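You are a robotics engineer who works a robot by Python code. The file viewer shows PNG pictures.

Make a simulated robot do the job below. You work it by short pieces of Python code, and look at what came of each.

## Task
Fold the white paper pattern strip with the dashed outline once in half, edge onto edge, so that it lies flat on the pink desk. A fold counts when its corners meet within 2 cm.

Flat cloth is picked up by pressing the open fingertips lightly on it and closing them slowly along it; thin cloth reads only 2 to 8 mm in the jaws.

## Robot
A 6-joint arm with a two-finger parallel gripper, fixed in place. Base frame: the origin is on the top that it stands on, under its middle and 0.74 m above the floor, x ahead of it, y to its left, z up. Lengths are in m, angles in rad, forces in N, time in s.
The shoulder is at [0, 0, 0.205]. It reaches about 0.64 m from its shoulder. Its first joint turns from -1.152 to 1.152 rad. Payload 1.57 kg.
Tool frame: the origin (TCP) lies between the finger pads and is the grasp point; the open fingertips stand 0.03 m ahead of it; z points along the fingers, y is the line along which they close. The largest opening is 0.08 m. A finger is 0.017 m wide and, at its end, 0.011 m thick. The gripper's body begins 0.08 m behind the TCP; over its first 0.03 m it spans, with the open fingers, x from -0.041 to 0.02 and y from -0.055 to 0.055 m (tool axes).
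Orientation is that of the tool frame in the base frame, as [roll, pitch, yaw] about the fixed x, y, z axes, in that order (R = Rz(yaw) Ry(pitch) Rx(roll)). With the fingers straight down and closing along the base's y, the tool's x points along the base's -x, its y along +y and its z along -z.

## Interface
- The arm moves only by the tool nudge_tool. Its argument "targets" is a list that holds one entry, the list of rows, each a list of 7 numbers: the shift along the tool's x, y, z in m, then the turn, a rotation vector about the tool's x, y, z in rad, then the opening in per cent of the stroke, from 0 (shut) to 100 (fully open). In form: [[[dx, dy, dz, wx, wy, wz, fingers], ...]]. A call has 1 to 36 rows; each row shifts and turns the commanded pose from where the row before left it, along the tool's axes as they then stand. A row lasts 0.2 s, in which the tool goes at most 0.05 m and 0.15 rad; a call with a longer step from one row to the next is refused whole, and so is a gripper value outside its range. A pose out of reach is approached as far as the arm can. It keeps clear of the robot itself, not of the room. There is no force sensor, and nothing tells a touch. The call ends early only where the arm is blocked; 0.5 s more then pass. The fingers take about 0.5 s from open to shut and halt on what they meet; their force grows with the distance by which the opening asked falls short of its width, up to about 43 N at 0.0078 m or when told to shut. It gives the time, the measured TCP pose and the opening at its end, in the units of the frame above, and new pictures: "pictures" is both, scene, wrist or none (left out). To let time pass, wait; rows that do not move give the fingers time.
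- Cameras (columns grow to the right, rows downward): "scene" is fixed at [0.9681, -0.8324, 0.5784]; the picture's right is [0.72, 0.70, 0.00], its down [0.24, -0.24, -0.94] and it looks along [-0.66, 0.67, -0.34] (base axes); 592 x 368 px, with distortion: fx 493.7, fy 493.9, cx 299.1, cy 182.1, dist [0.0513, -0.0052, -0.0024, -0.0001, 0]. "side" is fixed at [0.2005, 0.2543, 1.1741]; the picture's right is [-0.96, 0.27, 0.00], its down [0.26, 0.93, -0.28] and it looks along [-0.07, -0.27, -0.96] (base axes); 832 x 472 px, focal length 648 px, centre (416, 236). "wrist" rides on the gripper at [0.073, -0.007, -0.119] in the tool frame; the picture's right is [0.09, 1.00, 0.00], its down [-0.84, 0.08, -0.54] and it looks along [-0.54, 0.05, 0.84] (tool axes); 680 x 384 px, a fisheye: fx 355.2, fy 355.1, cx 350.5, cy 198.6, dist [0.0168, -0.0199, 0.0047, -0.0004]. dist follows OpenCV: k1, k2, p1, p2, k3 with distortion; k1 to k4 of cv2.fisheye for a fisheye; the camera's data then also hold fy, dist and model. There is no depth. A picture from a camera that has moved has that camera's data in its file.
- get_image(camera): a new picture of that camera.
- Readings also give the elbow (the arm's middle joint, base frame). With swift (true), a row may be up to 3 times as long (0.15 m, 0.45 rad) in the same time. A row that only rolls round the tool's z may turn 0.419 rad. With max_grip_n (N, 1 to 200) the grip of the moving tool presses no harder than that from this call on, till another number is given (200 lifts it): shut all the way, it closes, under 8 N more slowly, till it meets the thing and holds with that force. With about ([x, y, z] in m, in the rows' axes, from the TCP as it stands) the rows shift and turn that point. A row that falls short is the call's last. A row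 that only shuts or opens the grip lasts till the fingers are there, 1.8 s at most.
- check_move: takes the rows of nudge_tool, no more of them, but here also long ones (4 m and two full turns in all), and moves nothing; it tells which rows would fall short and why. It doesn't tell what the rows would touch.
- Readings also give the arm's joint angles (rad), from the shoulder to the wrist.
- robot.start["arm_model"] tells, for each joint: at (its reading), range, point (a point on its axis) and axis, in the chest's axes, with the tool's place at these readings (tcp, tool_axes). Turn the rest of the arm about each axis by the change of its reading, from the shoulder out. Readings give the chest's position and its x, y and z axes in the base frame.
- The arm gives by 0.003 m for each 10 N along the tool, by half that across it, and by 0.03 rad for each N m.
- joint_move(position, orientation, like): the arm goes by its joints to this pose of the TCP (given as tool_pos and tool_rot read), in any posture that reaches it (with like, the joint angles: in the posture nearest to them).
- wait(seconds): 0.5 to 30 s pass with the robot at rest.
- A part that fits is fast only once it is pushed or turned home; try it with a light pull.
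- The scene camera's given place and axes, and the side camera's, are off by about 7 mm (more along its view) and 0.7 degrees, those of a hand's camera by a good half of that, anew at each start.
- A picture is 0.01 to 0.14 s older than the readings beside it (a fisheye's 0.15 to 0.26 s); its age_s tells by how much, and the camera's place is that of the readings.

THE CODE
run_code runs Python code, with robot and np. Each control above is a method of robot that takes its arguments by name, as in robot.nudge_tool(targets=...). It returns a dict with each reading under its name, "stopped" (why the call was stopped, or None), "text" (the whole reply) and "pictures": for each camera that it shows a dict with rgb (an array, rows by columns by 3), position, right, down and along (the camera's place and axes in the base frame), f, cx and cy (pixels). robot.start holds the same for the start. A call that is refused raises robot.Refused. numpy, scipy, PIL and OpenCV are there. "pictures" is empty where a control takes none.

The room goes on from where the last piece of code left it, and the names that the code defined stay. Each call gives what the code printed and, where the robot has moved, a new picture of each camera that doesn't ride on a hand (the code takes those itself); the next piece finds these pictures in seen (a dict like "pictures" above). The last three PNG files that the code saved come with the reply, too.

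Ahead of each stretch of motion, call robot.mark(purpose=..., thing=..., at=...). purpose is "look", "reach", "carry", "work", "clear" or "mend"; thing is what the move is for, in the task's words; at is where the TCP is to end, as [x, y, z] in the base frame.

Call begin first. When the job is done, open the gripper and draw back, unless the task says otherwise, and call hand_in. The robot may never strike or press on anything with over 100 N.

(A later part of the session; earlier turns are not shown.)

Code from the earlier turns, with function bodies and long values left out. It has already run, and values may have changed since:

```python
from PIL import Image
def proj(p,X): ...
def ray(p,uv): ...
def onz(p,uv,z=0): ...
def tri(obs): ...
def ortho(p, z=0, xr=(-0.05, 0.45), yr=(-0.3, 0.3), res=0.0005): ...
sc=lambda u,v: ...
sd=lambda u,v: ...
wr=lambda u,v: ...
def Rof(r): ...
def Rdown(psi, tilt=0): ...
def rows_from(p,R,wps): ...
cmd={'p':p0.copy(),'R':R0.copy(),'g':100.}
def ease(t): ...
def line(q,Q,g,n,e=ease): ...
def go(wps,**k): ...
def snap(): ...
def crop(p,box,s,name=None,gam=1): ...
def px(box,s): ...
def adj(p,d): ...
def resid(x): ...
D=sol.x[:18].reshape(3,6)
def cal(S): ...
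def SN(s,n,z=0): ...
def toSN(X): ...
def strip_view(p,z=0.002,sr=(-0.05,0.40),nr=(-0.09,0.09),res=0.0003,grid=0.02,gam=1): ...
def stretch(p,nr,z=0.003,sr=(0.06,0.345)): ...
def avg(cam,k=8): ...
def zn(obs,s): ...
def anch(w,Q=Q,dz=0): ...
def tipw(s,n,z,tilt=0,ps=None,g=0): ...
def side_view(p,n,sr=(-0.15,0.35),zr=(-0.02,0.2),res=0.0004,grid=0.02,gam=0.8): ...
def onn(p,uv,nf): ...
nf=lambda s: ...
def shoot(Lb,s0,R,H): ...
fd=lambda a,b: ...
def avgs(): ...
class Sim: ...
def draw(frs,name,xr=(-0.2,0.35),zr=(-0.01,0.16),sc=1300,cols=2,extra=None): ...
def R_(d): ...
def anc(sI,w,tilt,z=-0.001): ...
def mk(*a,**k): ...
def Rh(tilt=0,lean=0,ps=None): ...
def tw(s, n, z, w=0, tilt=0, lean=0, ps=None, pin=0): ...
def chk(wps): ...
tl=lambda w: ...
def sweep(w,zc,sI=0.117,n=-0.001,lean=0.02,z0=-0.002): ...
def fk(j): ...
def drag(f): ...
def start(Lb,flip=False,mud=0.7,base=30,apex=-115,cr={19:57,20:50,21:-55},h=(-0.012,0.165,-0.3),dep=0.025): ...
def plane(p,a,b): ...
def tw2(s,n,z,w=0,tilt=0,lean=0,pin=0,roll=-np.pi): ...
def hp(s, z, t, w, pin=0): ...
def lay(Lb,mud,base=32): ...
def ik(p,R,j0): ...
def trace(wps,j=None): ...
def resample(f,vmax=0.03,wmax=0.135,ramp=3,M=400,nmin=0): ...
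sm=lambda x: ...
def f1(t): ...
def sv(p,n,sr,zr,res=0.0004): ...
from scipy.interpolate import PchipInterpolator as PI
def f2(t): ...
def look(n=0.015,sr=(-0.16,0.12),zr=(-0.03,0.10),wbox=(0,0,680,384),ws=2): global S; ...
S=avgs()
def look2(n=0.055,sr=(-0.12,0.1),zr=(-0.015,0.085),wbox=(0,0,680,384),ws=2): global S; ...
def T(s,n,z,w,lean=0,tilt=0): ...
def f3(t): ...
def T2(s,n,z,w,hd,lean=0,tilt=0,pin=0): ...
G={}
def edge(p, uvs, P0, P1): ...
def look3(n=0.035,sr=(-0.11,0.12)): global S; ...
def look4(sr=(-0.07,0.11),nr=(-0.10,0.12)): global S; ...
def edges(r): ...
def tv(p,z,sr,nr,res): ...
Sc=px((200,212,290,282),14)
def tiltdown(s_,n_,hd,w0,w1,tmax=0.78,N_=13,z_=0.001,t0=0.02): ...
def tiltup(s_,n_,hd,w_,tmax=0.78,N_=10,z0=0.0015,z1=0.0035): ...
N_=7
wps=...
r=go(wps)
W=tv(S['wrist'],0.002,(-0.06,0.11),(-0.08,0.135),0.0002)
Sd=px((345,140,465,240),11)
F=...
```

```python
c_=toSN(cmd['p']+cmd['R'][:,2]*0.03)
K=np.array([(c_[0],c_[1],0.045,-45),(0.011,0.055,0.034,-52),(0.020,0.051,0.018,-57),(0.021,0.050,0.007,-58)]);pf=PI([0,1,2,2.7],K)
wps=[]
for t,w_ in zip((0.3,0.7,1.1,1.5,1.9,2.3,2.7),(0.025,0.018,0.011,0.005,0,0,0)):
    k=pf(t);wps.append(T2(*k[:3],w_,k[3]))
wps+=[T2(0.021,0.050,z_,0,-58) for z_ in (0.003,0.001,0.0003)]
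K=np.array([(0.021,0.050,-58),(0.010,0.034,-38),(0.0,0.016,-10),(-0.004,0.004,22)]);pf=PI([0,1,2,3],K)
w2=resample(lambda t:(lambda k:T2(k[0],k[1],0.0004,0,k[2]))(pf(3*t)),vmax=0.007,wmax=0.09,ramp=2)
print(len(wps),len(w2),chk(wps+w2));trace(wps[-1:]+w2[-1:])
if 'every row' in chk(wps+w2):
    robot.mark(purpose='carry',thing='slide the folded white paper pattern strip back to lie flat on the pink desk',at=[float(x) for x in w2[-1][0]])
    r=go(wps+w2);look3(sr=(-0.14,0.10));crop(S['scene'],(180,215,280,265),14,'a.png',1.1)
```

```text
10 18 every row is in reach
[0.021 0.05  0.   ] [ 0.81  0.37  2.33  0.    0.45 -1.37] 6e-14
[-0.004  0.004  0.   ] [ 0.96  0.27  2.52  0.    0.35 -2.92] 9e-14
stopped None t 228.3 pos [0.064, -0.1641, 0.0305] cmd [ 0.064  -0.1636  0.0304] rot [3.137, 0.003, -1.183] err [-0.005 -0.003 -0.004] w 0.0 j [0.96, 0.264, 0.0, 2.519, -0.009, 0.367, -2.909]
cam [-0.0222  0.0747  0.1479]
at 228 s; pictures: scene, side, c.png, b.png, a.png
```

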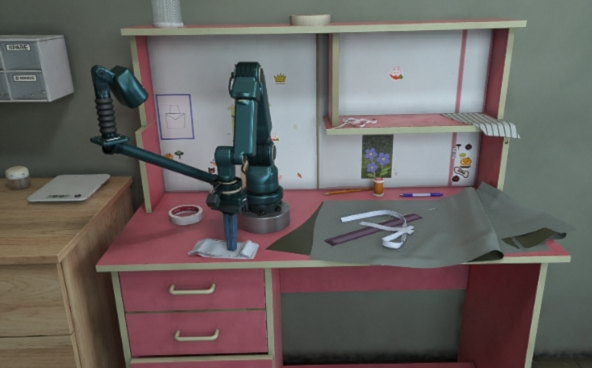

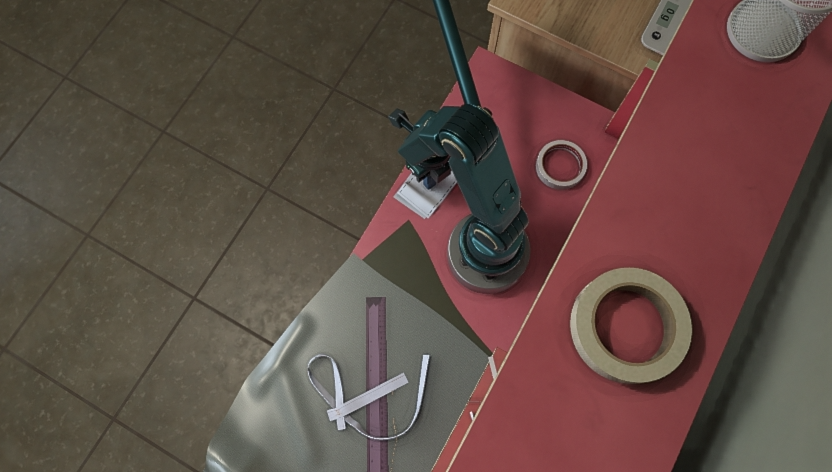

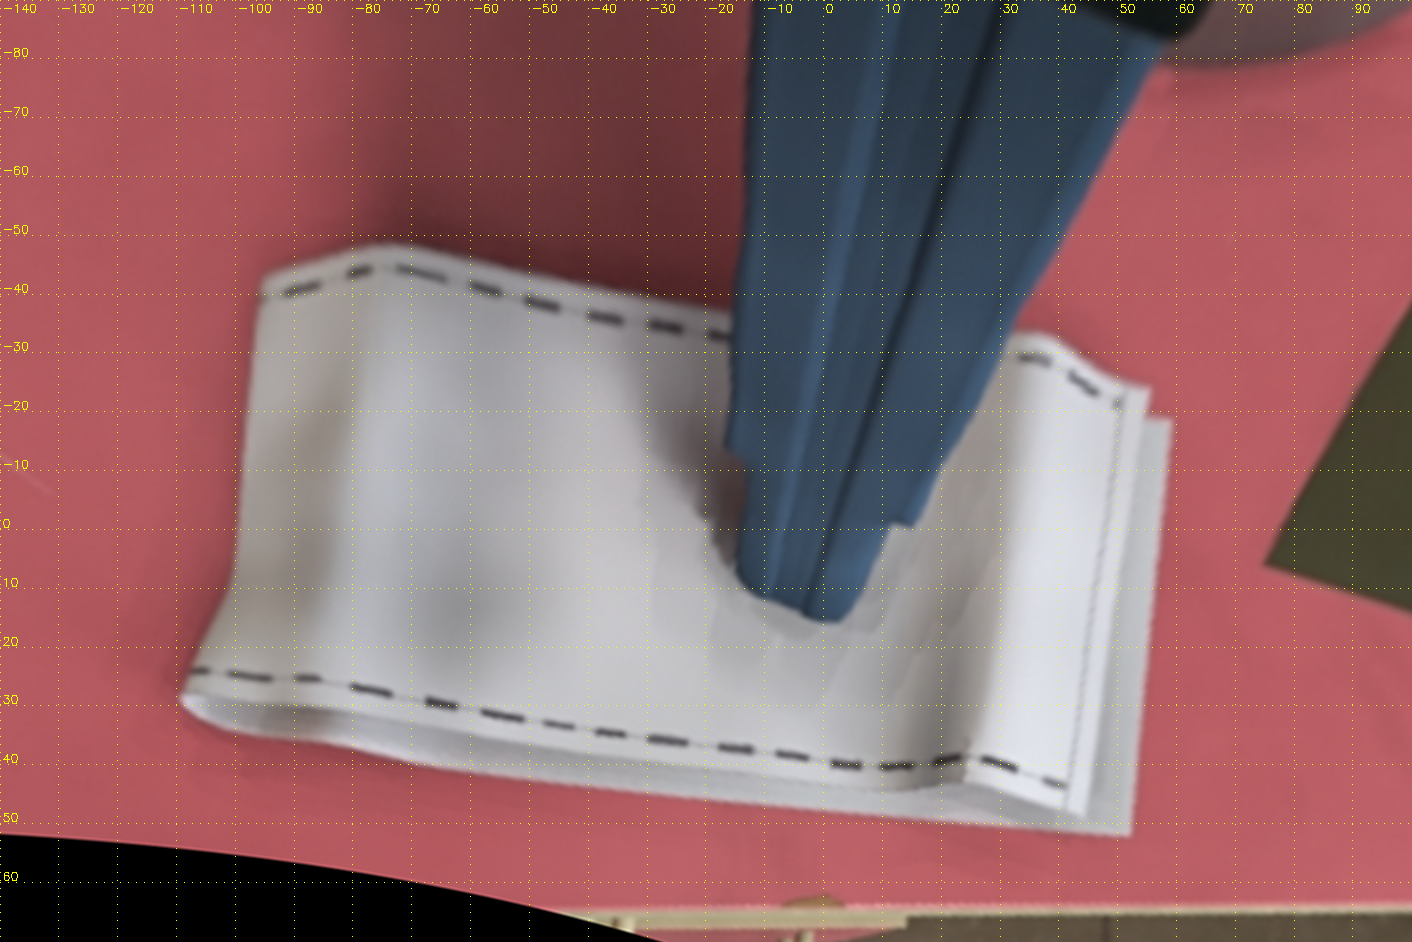

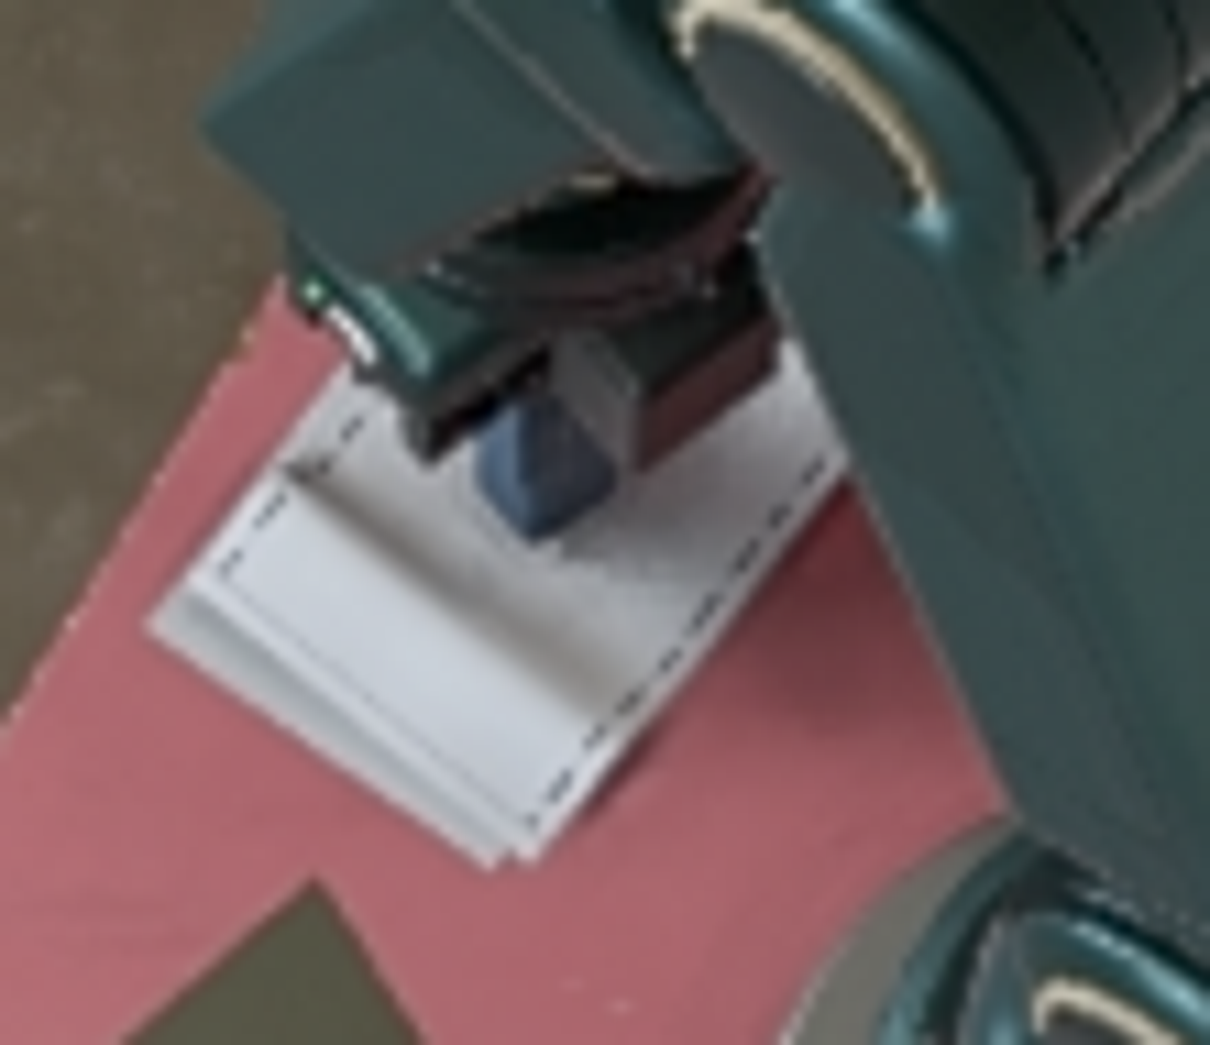

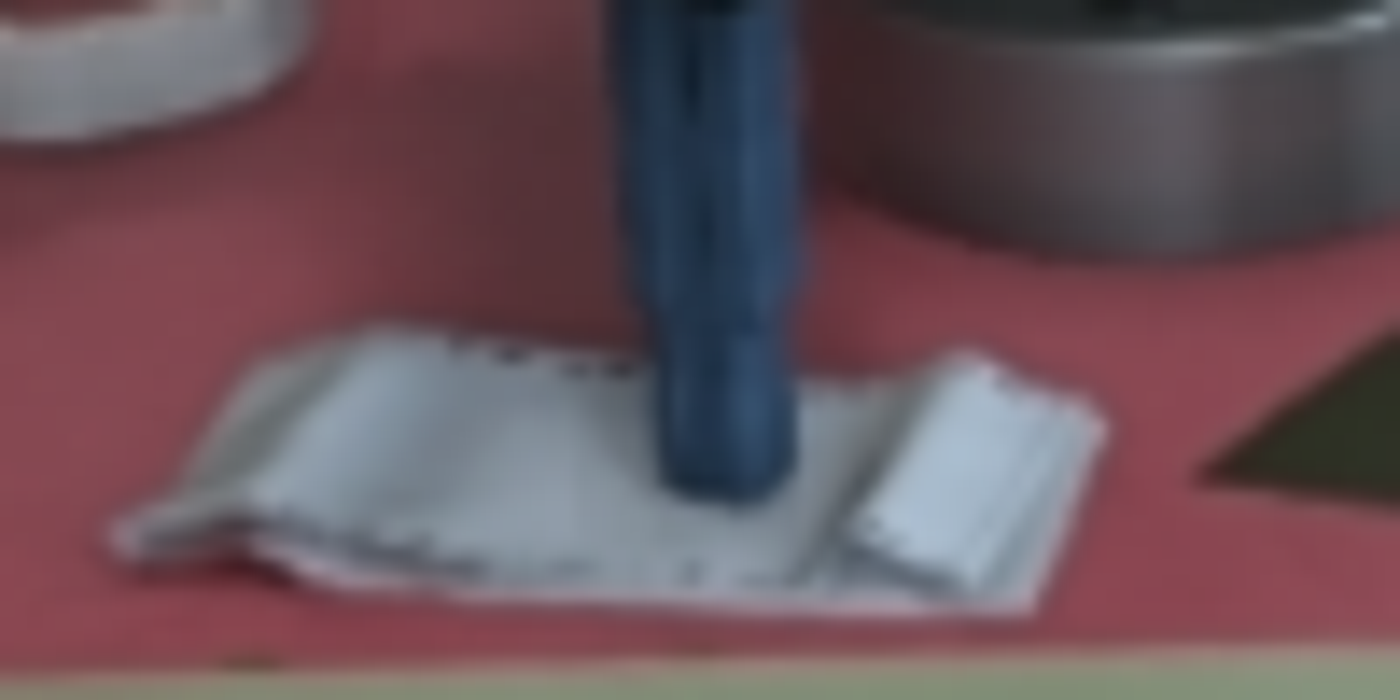

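```python
K=np.array([(-0.004,0.004,0.0004,22),(-0.003,0.005,0.022,22),(0.012,0.018,0.07,24),(0.05,0.045,0.14,28)]);pf=PI([0,0.8,1.8,3],K)
ts=[0.15,0.45,0.85,1.25,1.65,2.0,2.3,2.6,2.85,3.0];ws=[0,0,0,0.012,0.026,0.040,0.054,0.068,0.08,0.08]
wps=[T2(*pf(t)[:3],w_,pf(t)[3]) for t,w_ in zip(ts,ws)]
print(chk(wps))
if 'every row' in chk(wps):
    robot.mark(purpose='clear',thing='the folded white paper pattern strip',at=[float(x) for x in wps[-1][0]])
    r=go(wps)
    S=avgs();S['scene']=adj(avg('scene',16),D[0]);S['wrist']=adj(avg('wrist',8),D[2]);SF=dict(S)
    Image.fromarray(strip_view(S['wrist'],0.002,sr=(-0.14,0.10),nr=(-0.09,0.07),res=0.00017,grid=0.01)).save('c.png')
    crop(S['scene'],(180,225,280,265),14,'a.png',1.1);crop(S['side'],(380,110,500,235),9,'b.png',0.8)
    print(toSN(S['wrist']['position']))
```

```text
every row is in reach
stopped None t 230.7 pos [0.1326, -0.1543, 0.1714] cmd [ 0.1312 -0.1544  0.17  ] rot [3.137, 0.001, -1.082] err [-0.005 -0.001 -0.   ] w 0.0796 j [0.654, -0.054, 0.0, 1.993, -0.007, 1.206, -2.712]
[0.0416668  0.11873742 0.28823588]
at 231 s; pictures: scene, side, c.png, a.png, b.png
```

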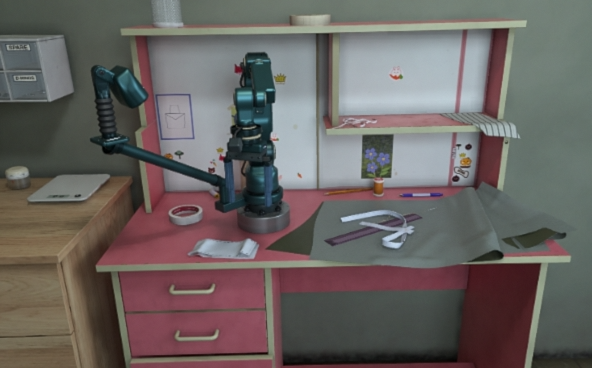

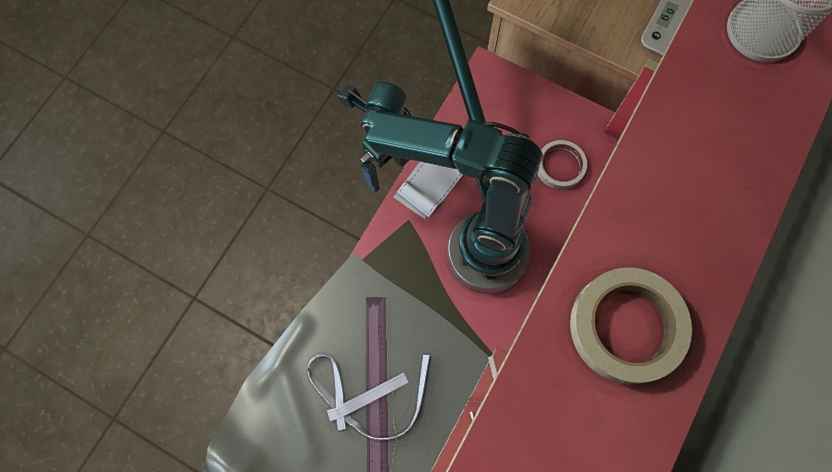

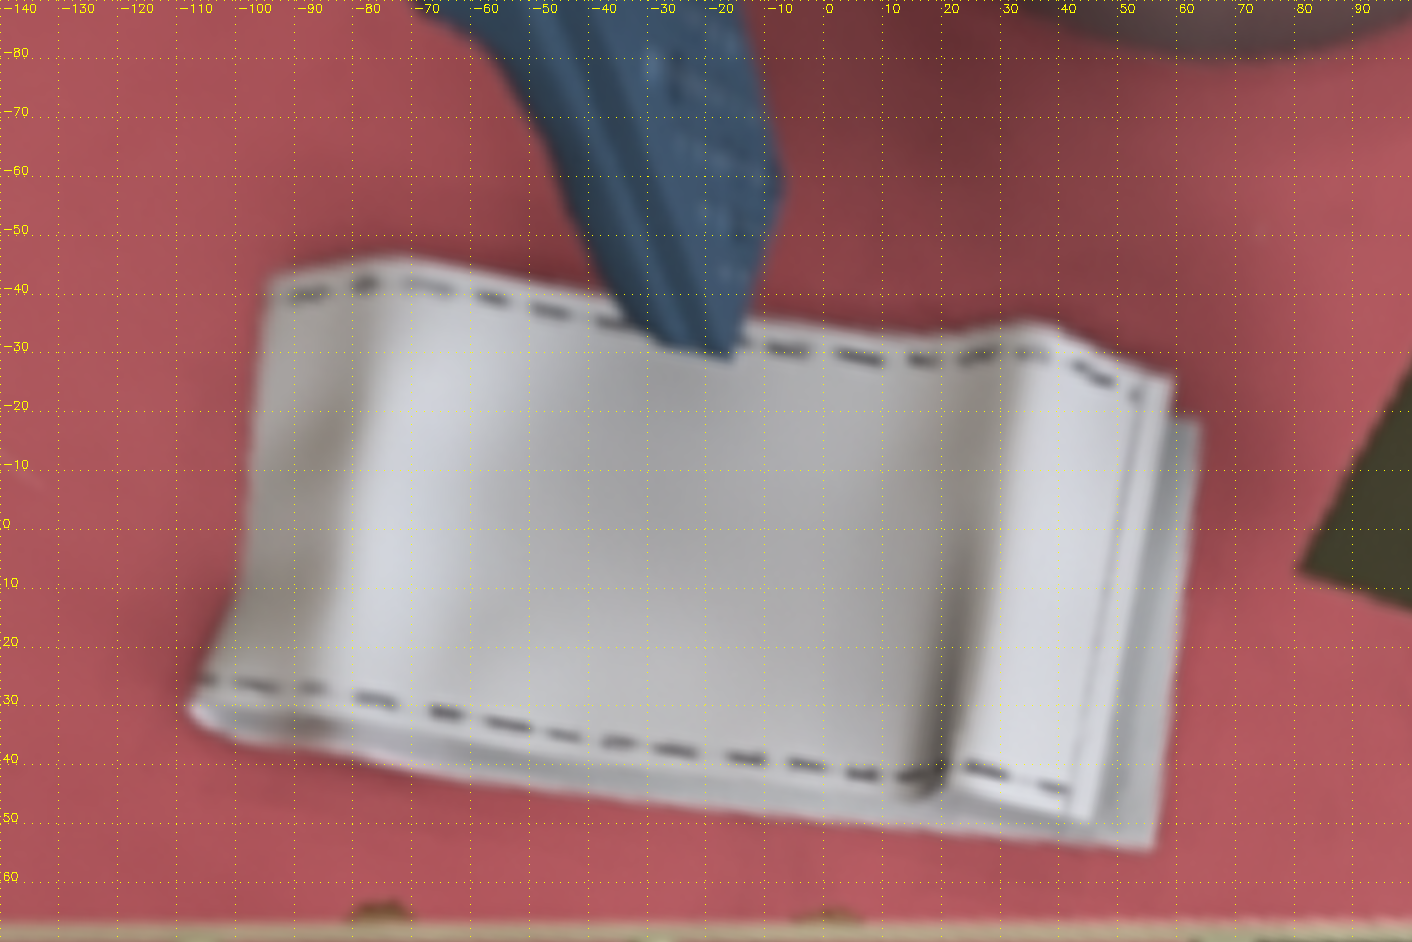

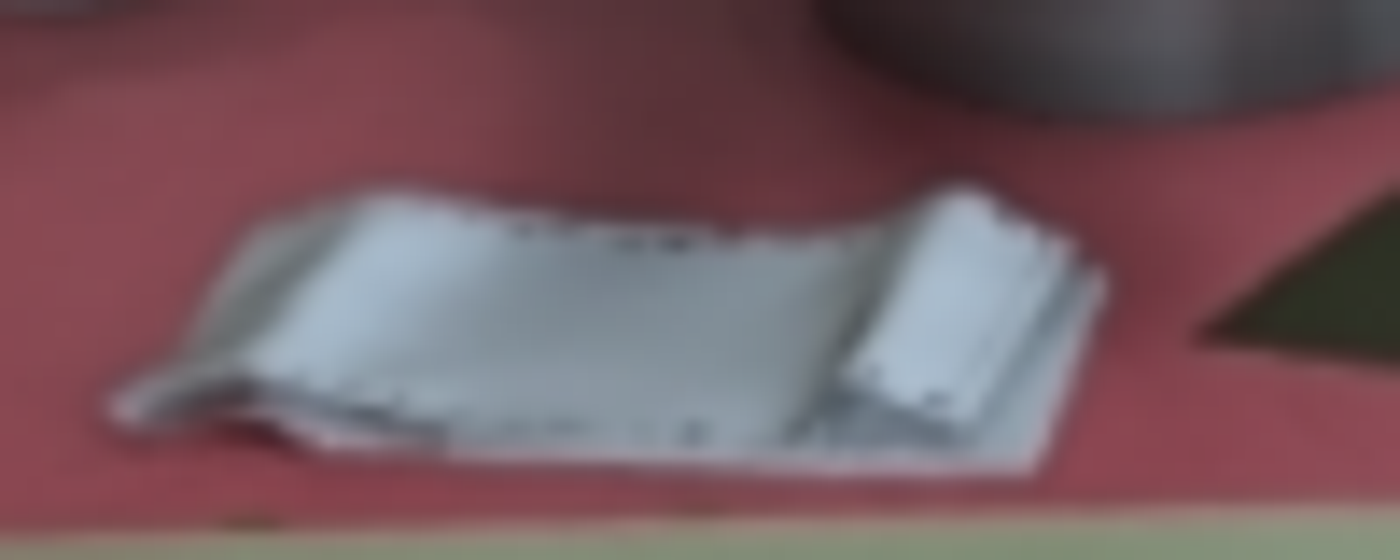

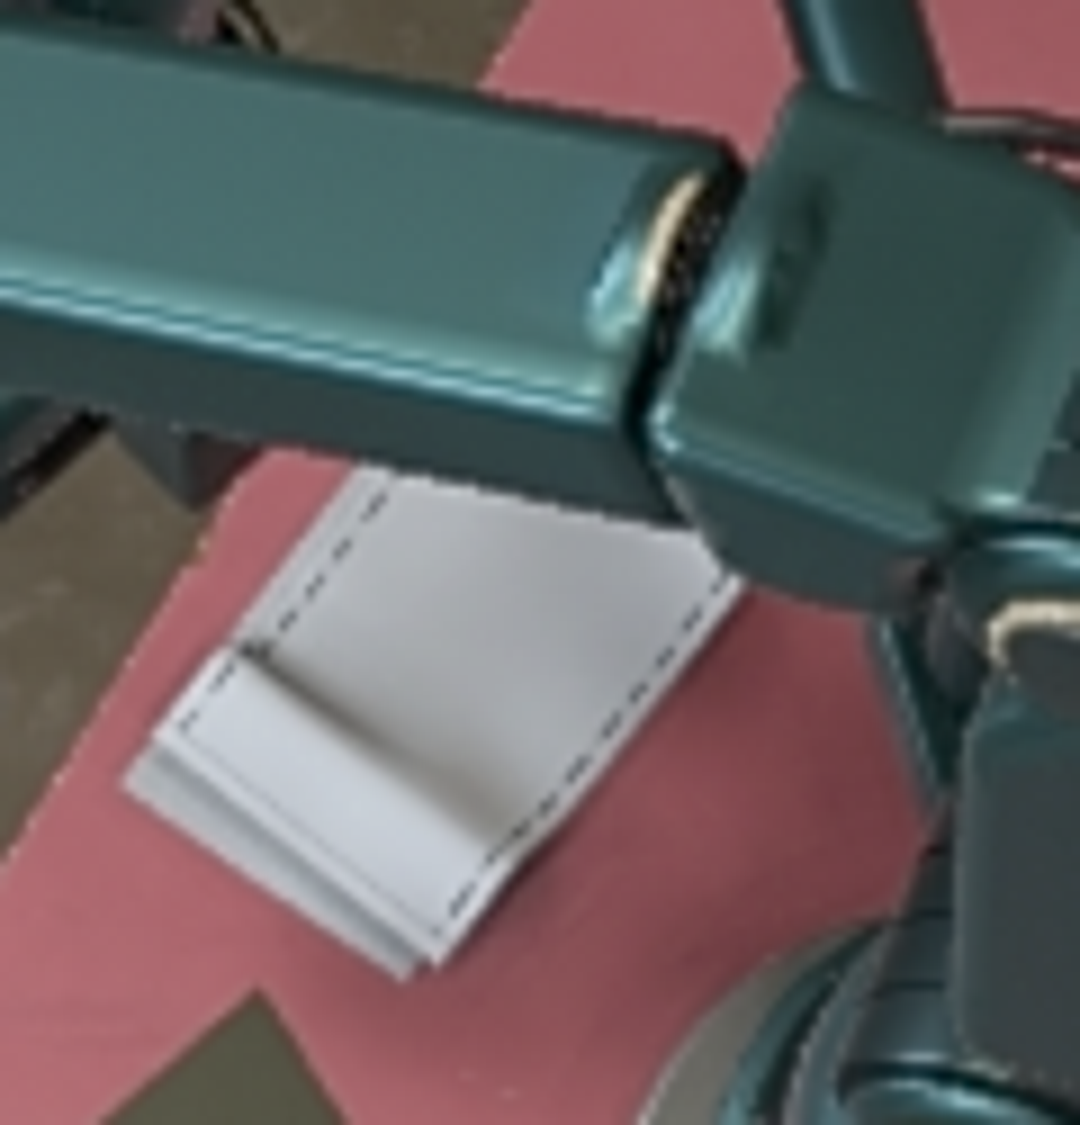

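```python
from PIL import Image
a=robot.get_image(camera="side"); b=robot.get_image(camera="scene")
def getrgb(r,name):
    if 'pictures' in r and name in r['pictures']: return r['pictures'][name]['rgb']
    return r['rgb']
ra=getrgb(a,'side'); rb=getrgb(b,'scene')
Image.fromarray(np.asarray(ra).astype('uint8')).resize((1664,944),Image.LANCZOS).save('/tmp/final_side.png')
Image.fromarray(np.asarray(rb).astype('uint8')).resize((1480,920),Image.LANCZOS).save('/tmp/final_scene.png')
print(a.get('text','')[:400])
```

```text
taken
at 231 s; pictures: final_side.png, final_scene.png
```

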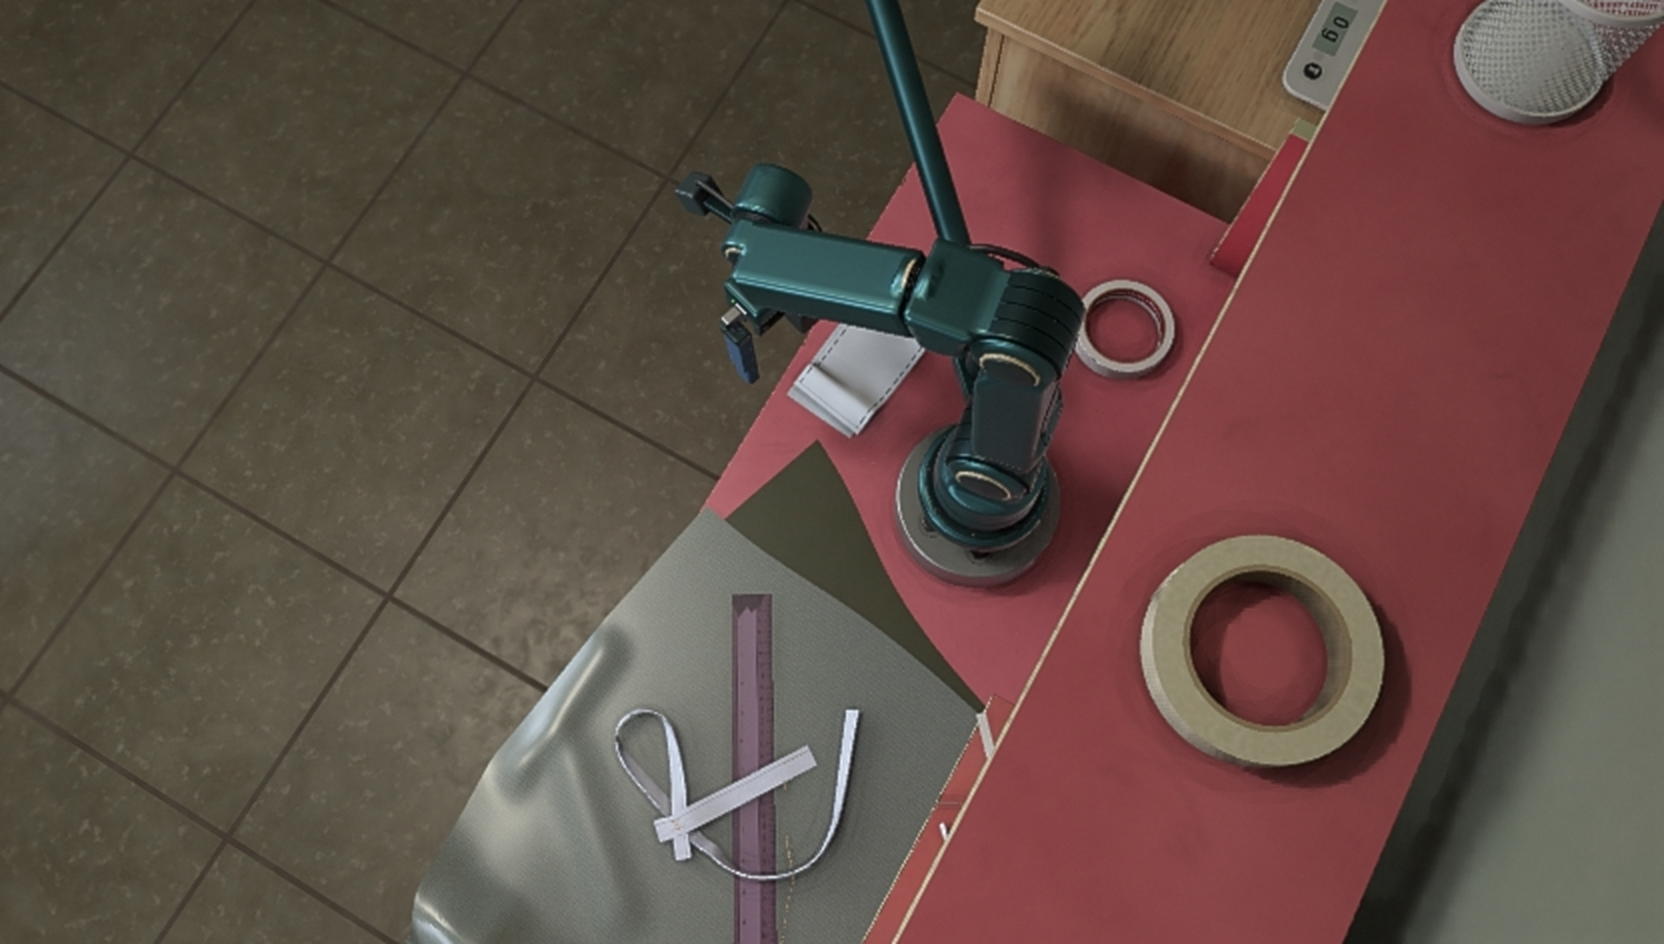

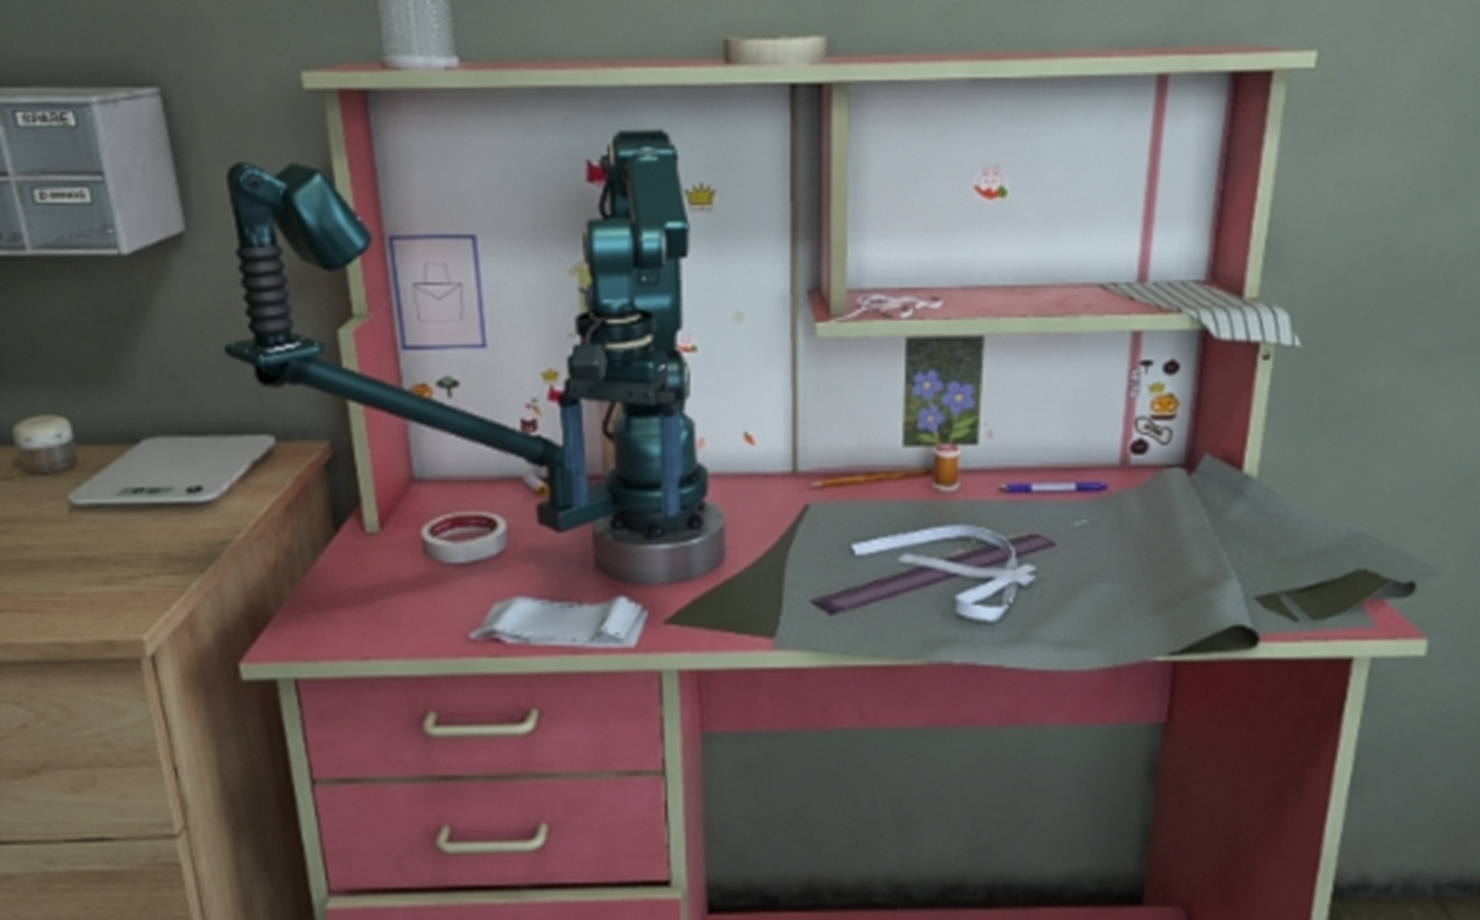

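Request:
hand_in()

```text
Handed in.
```

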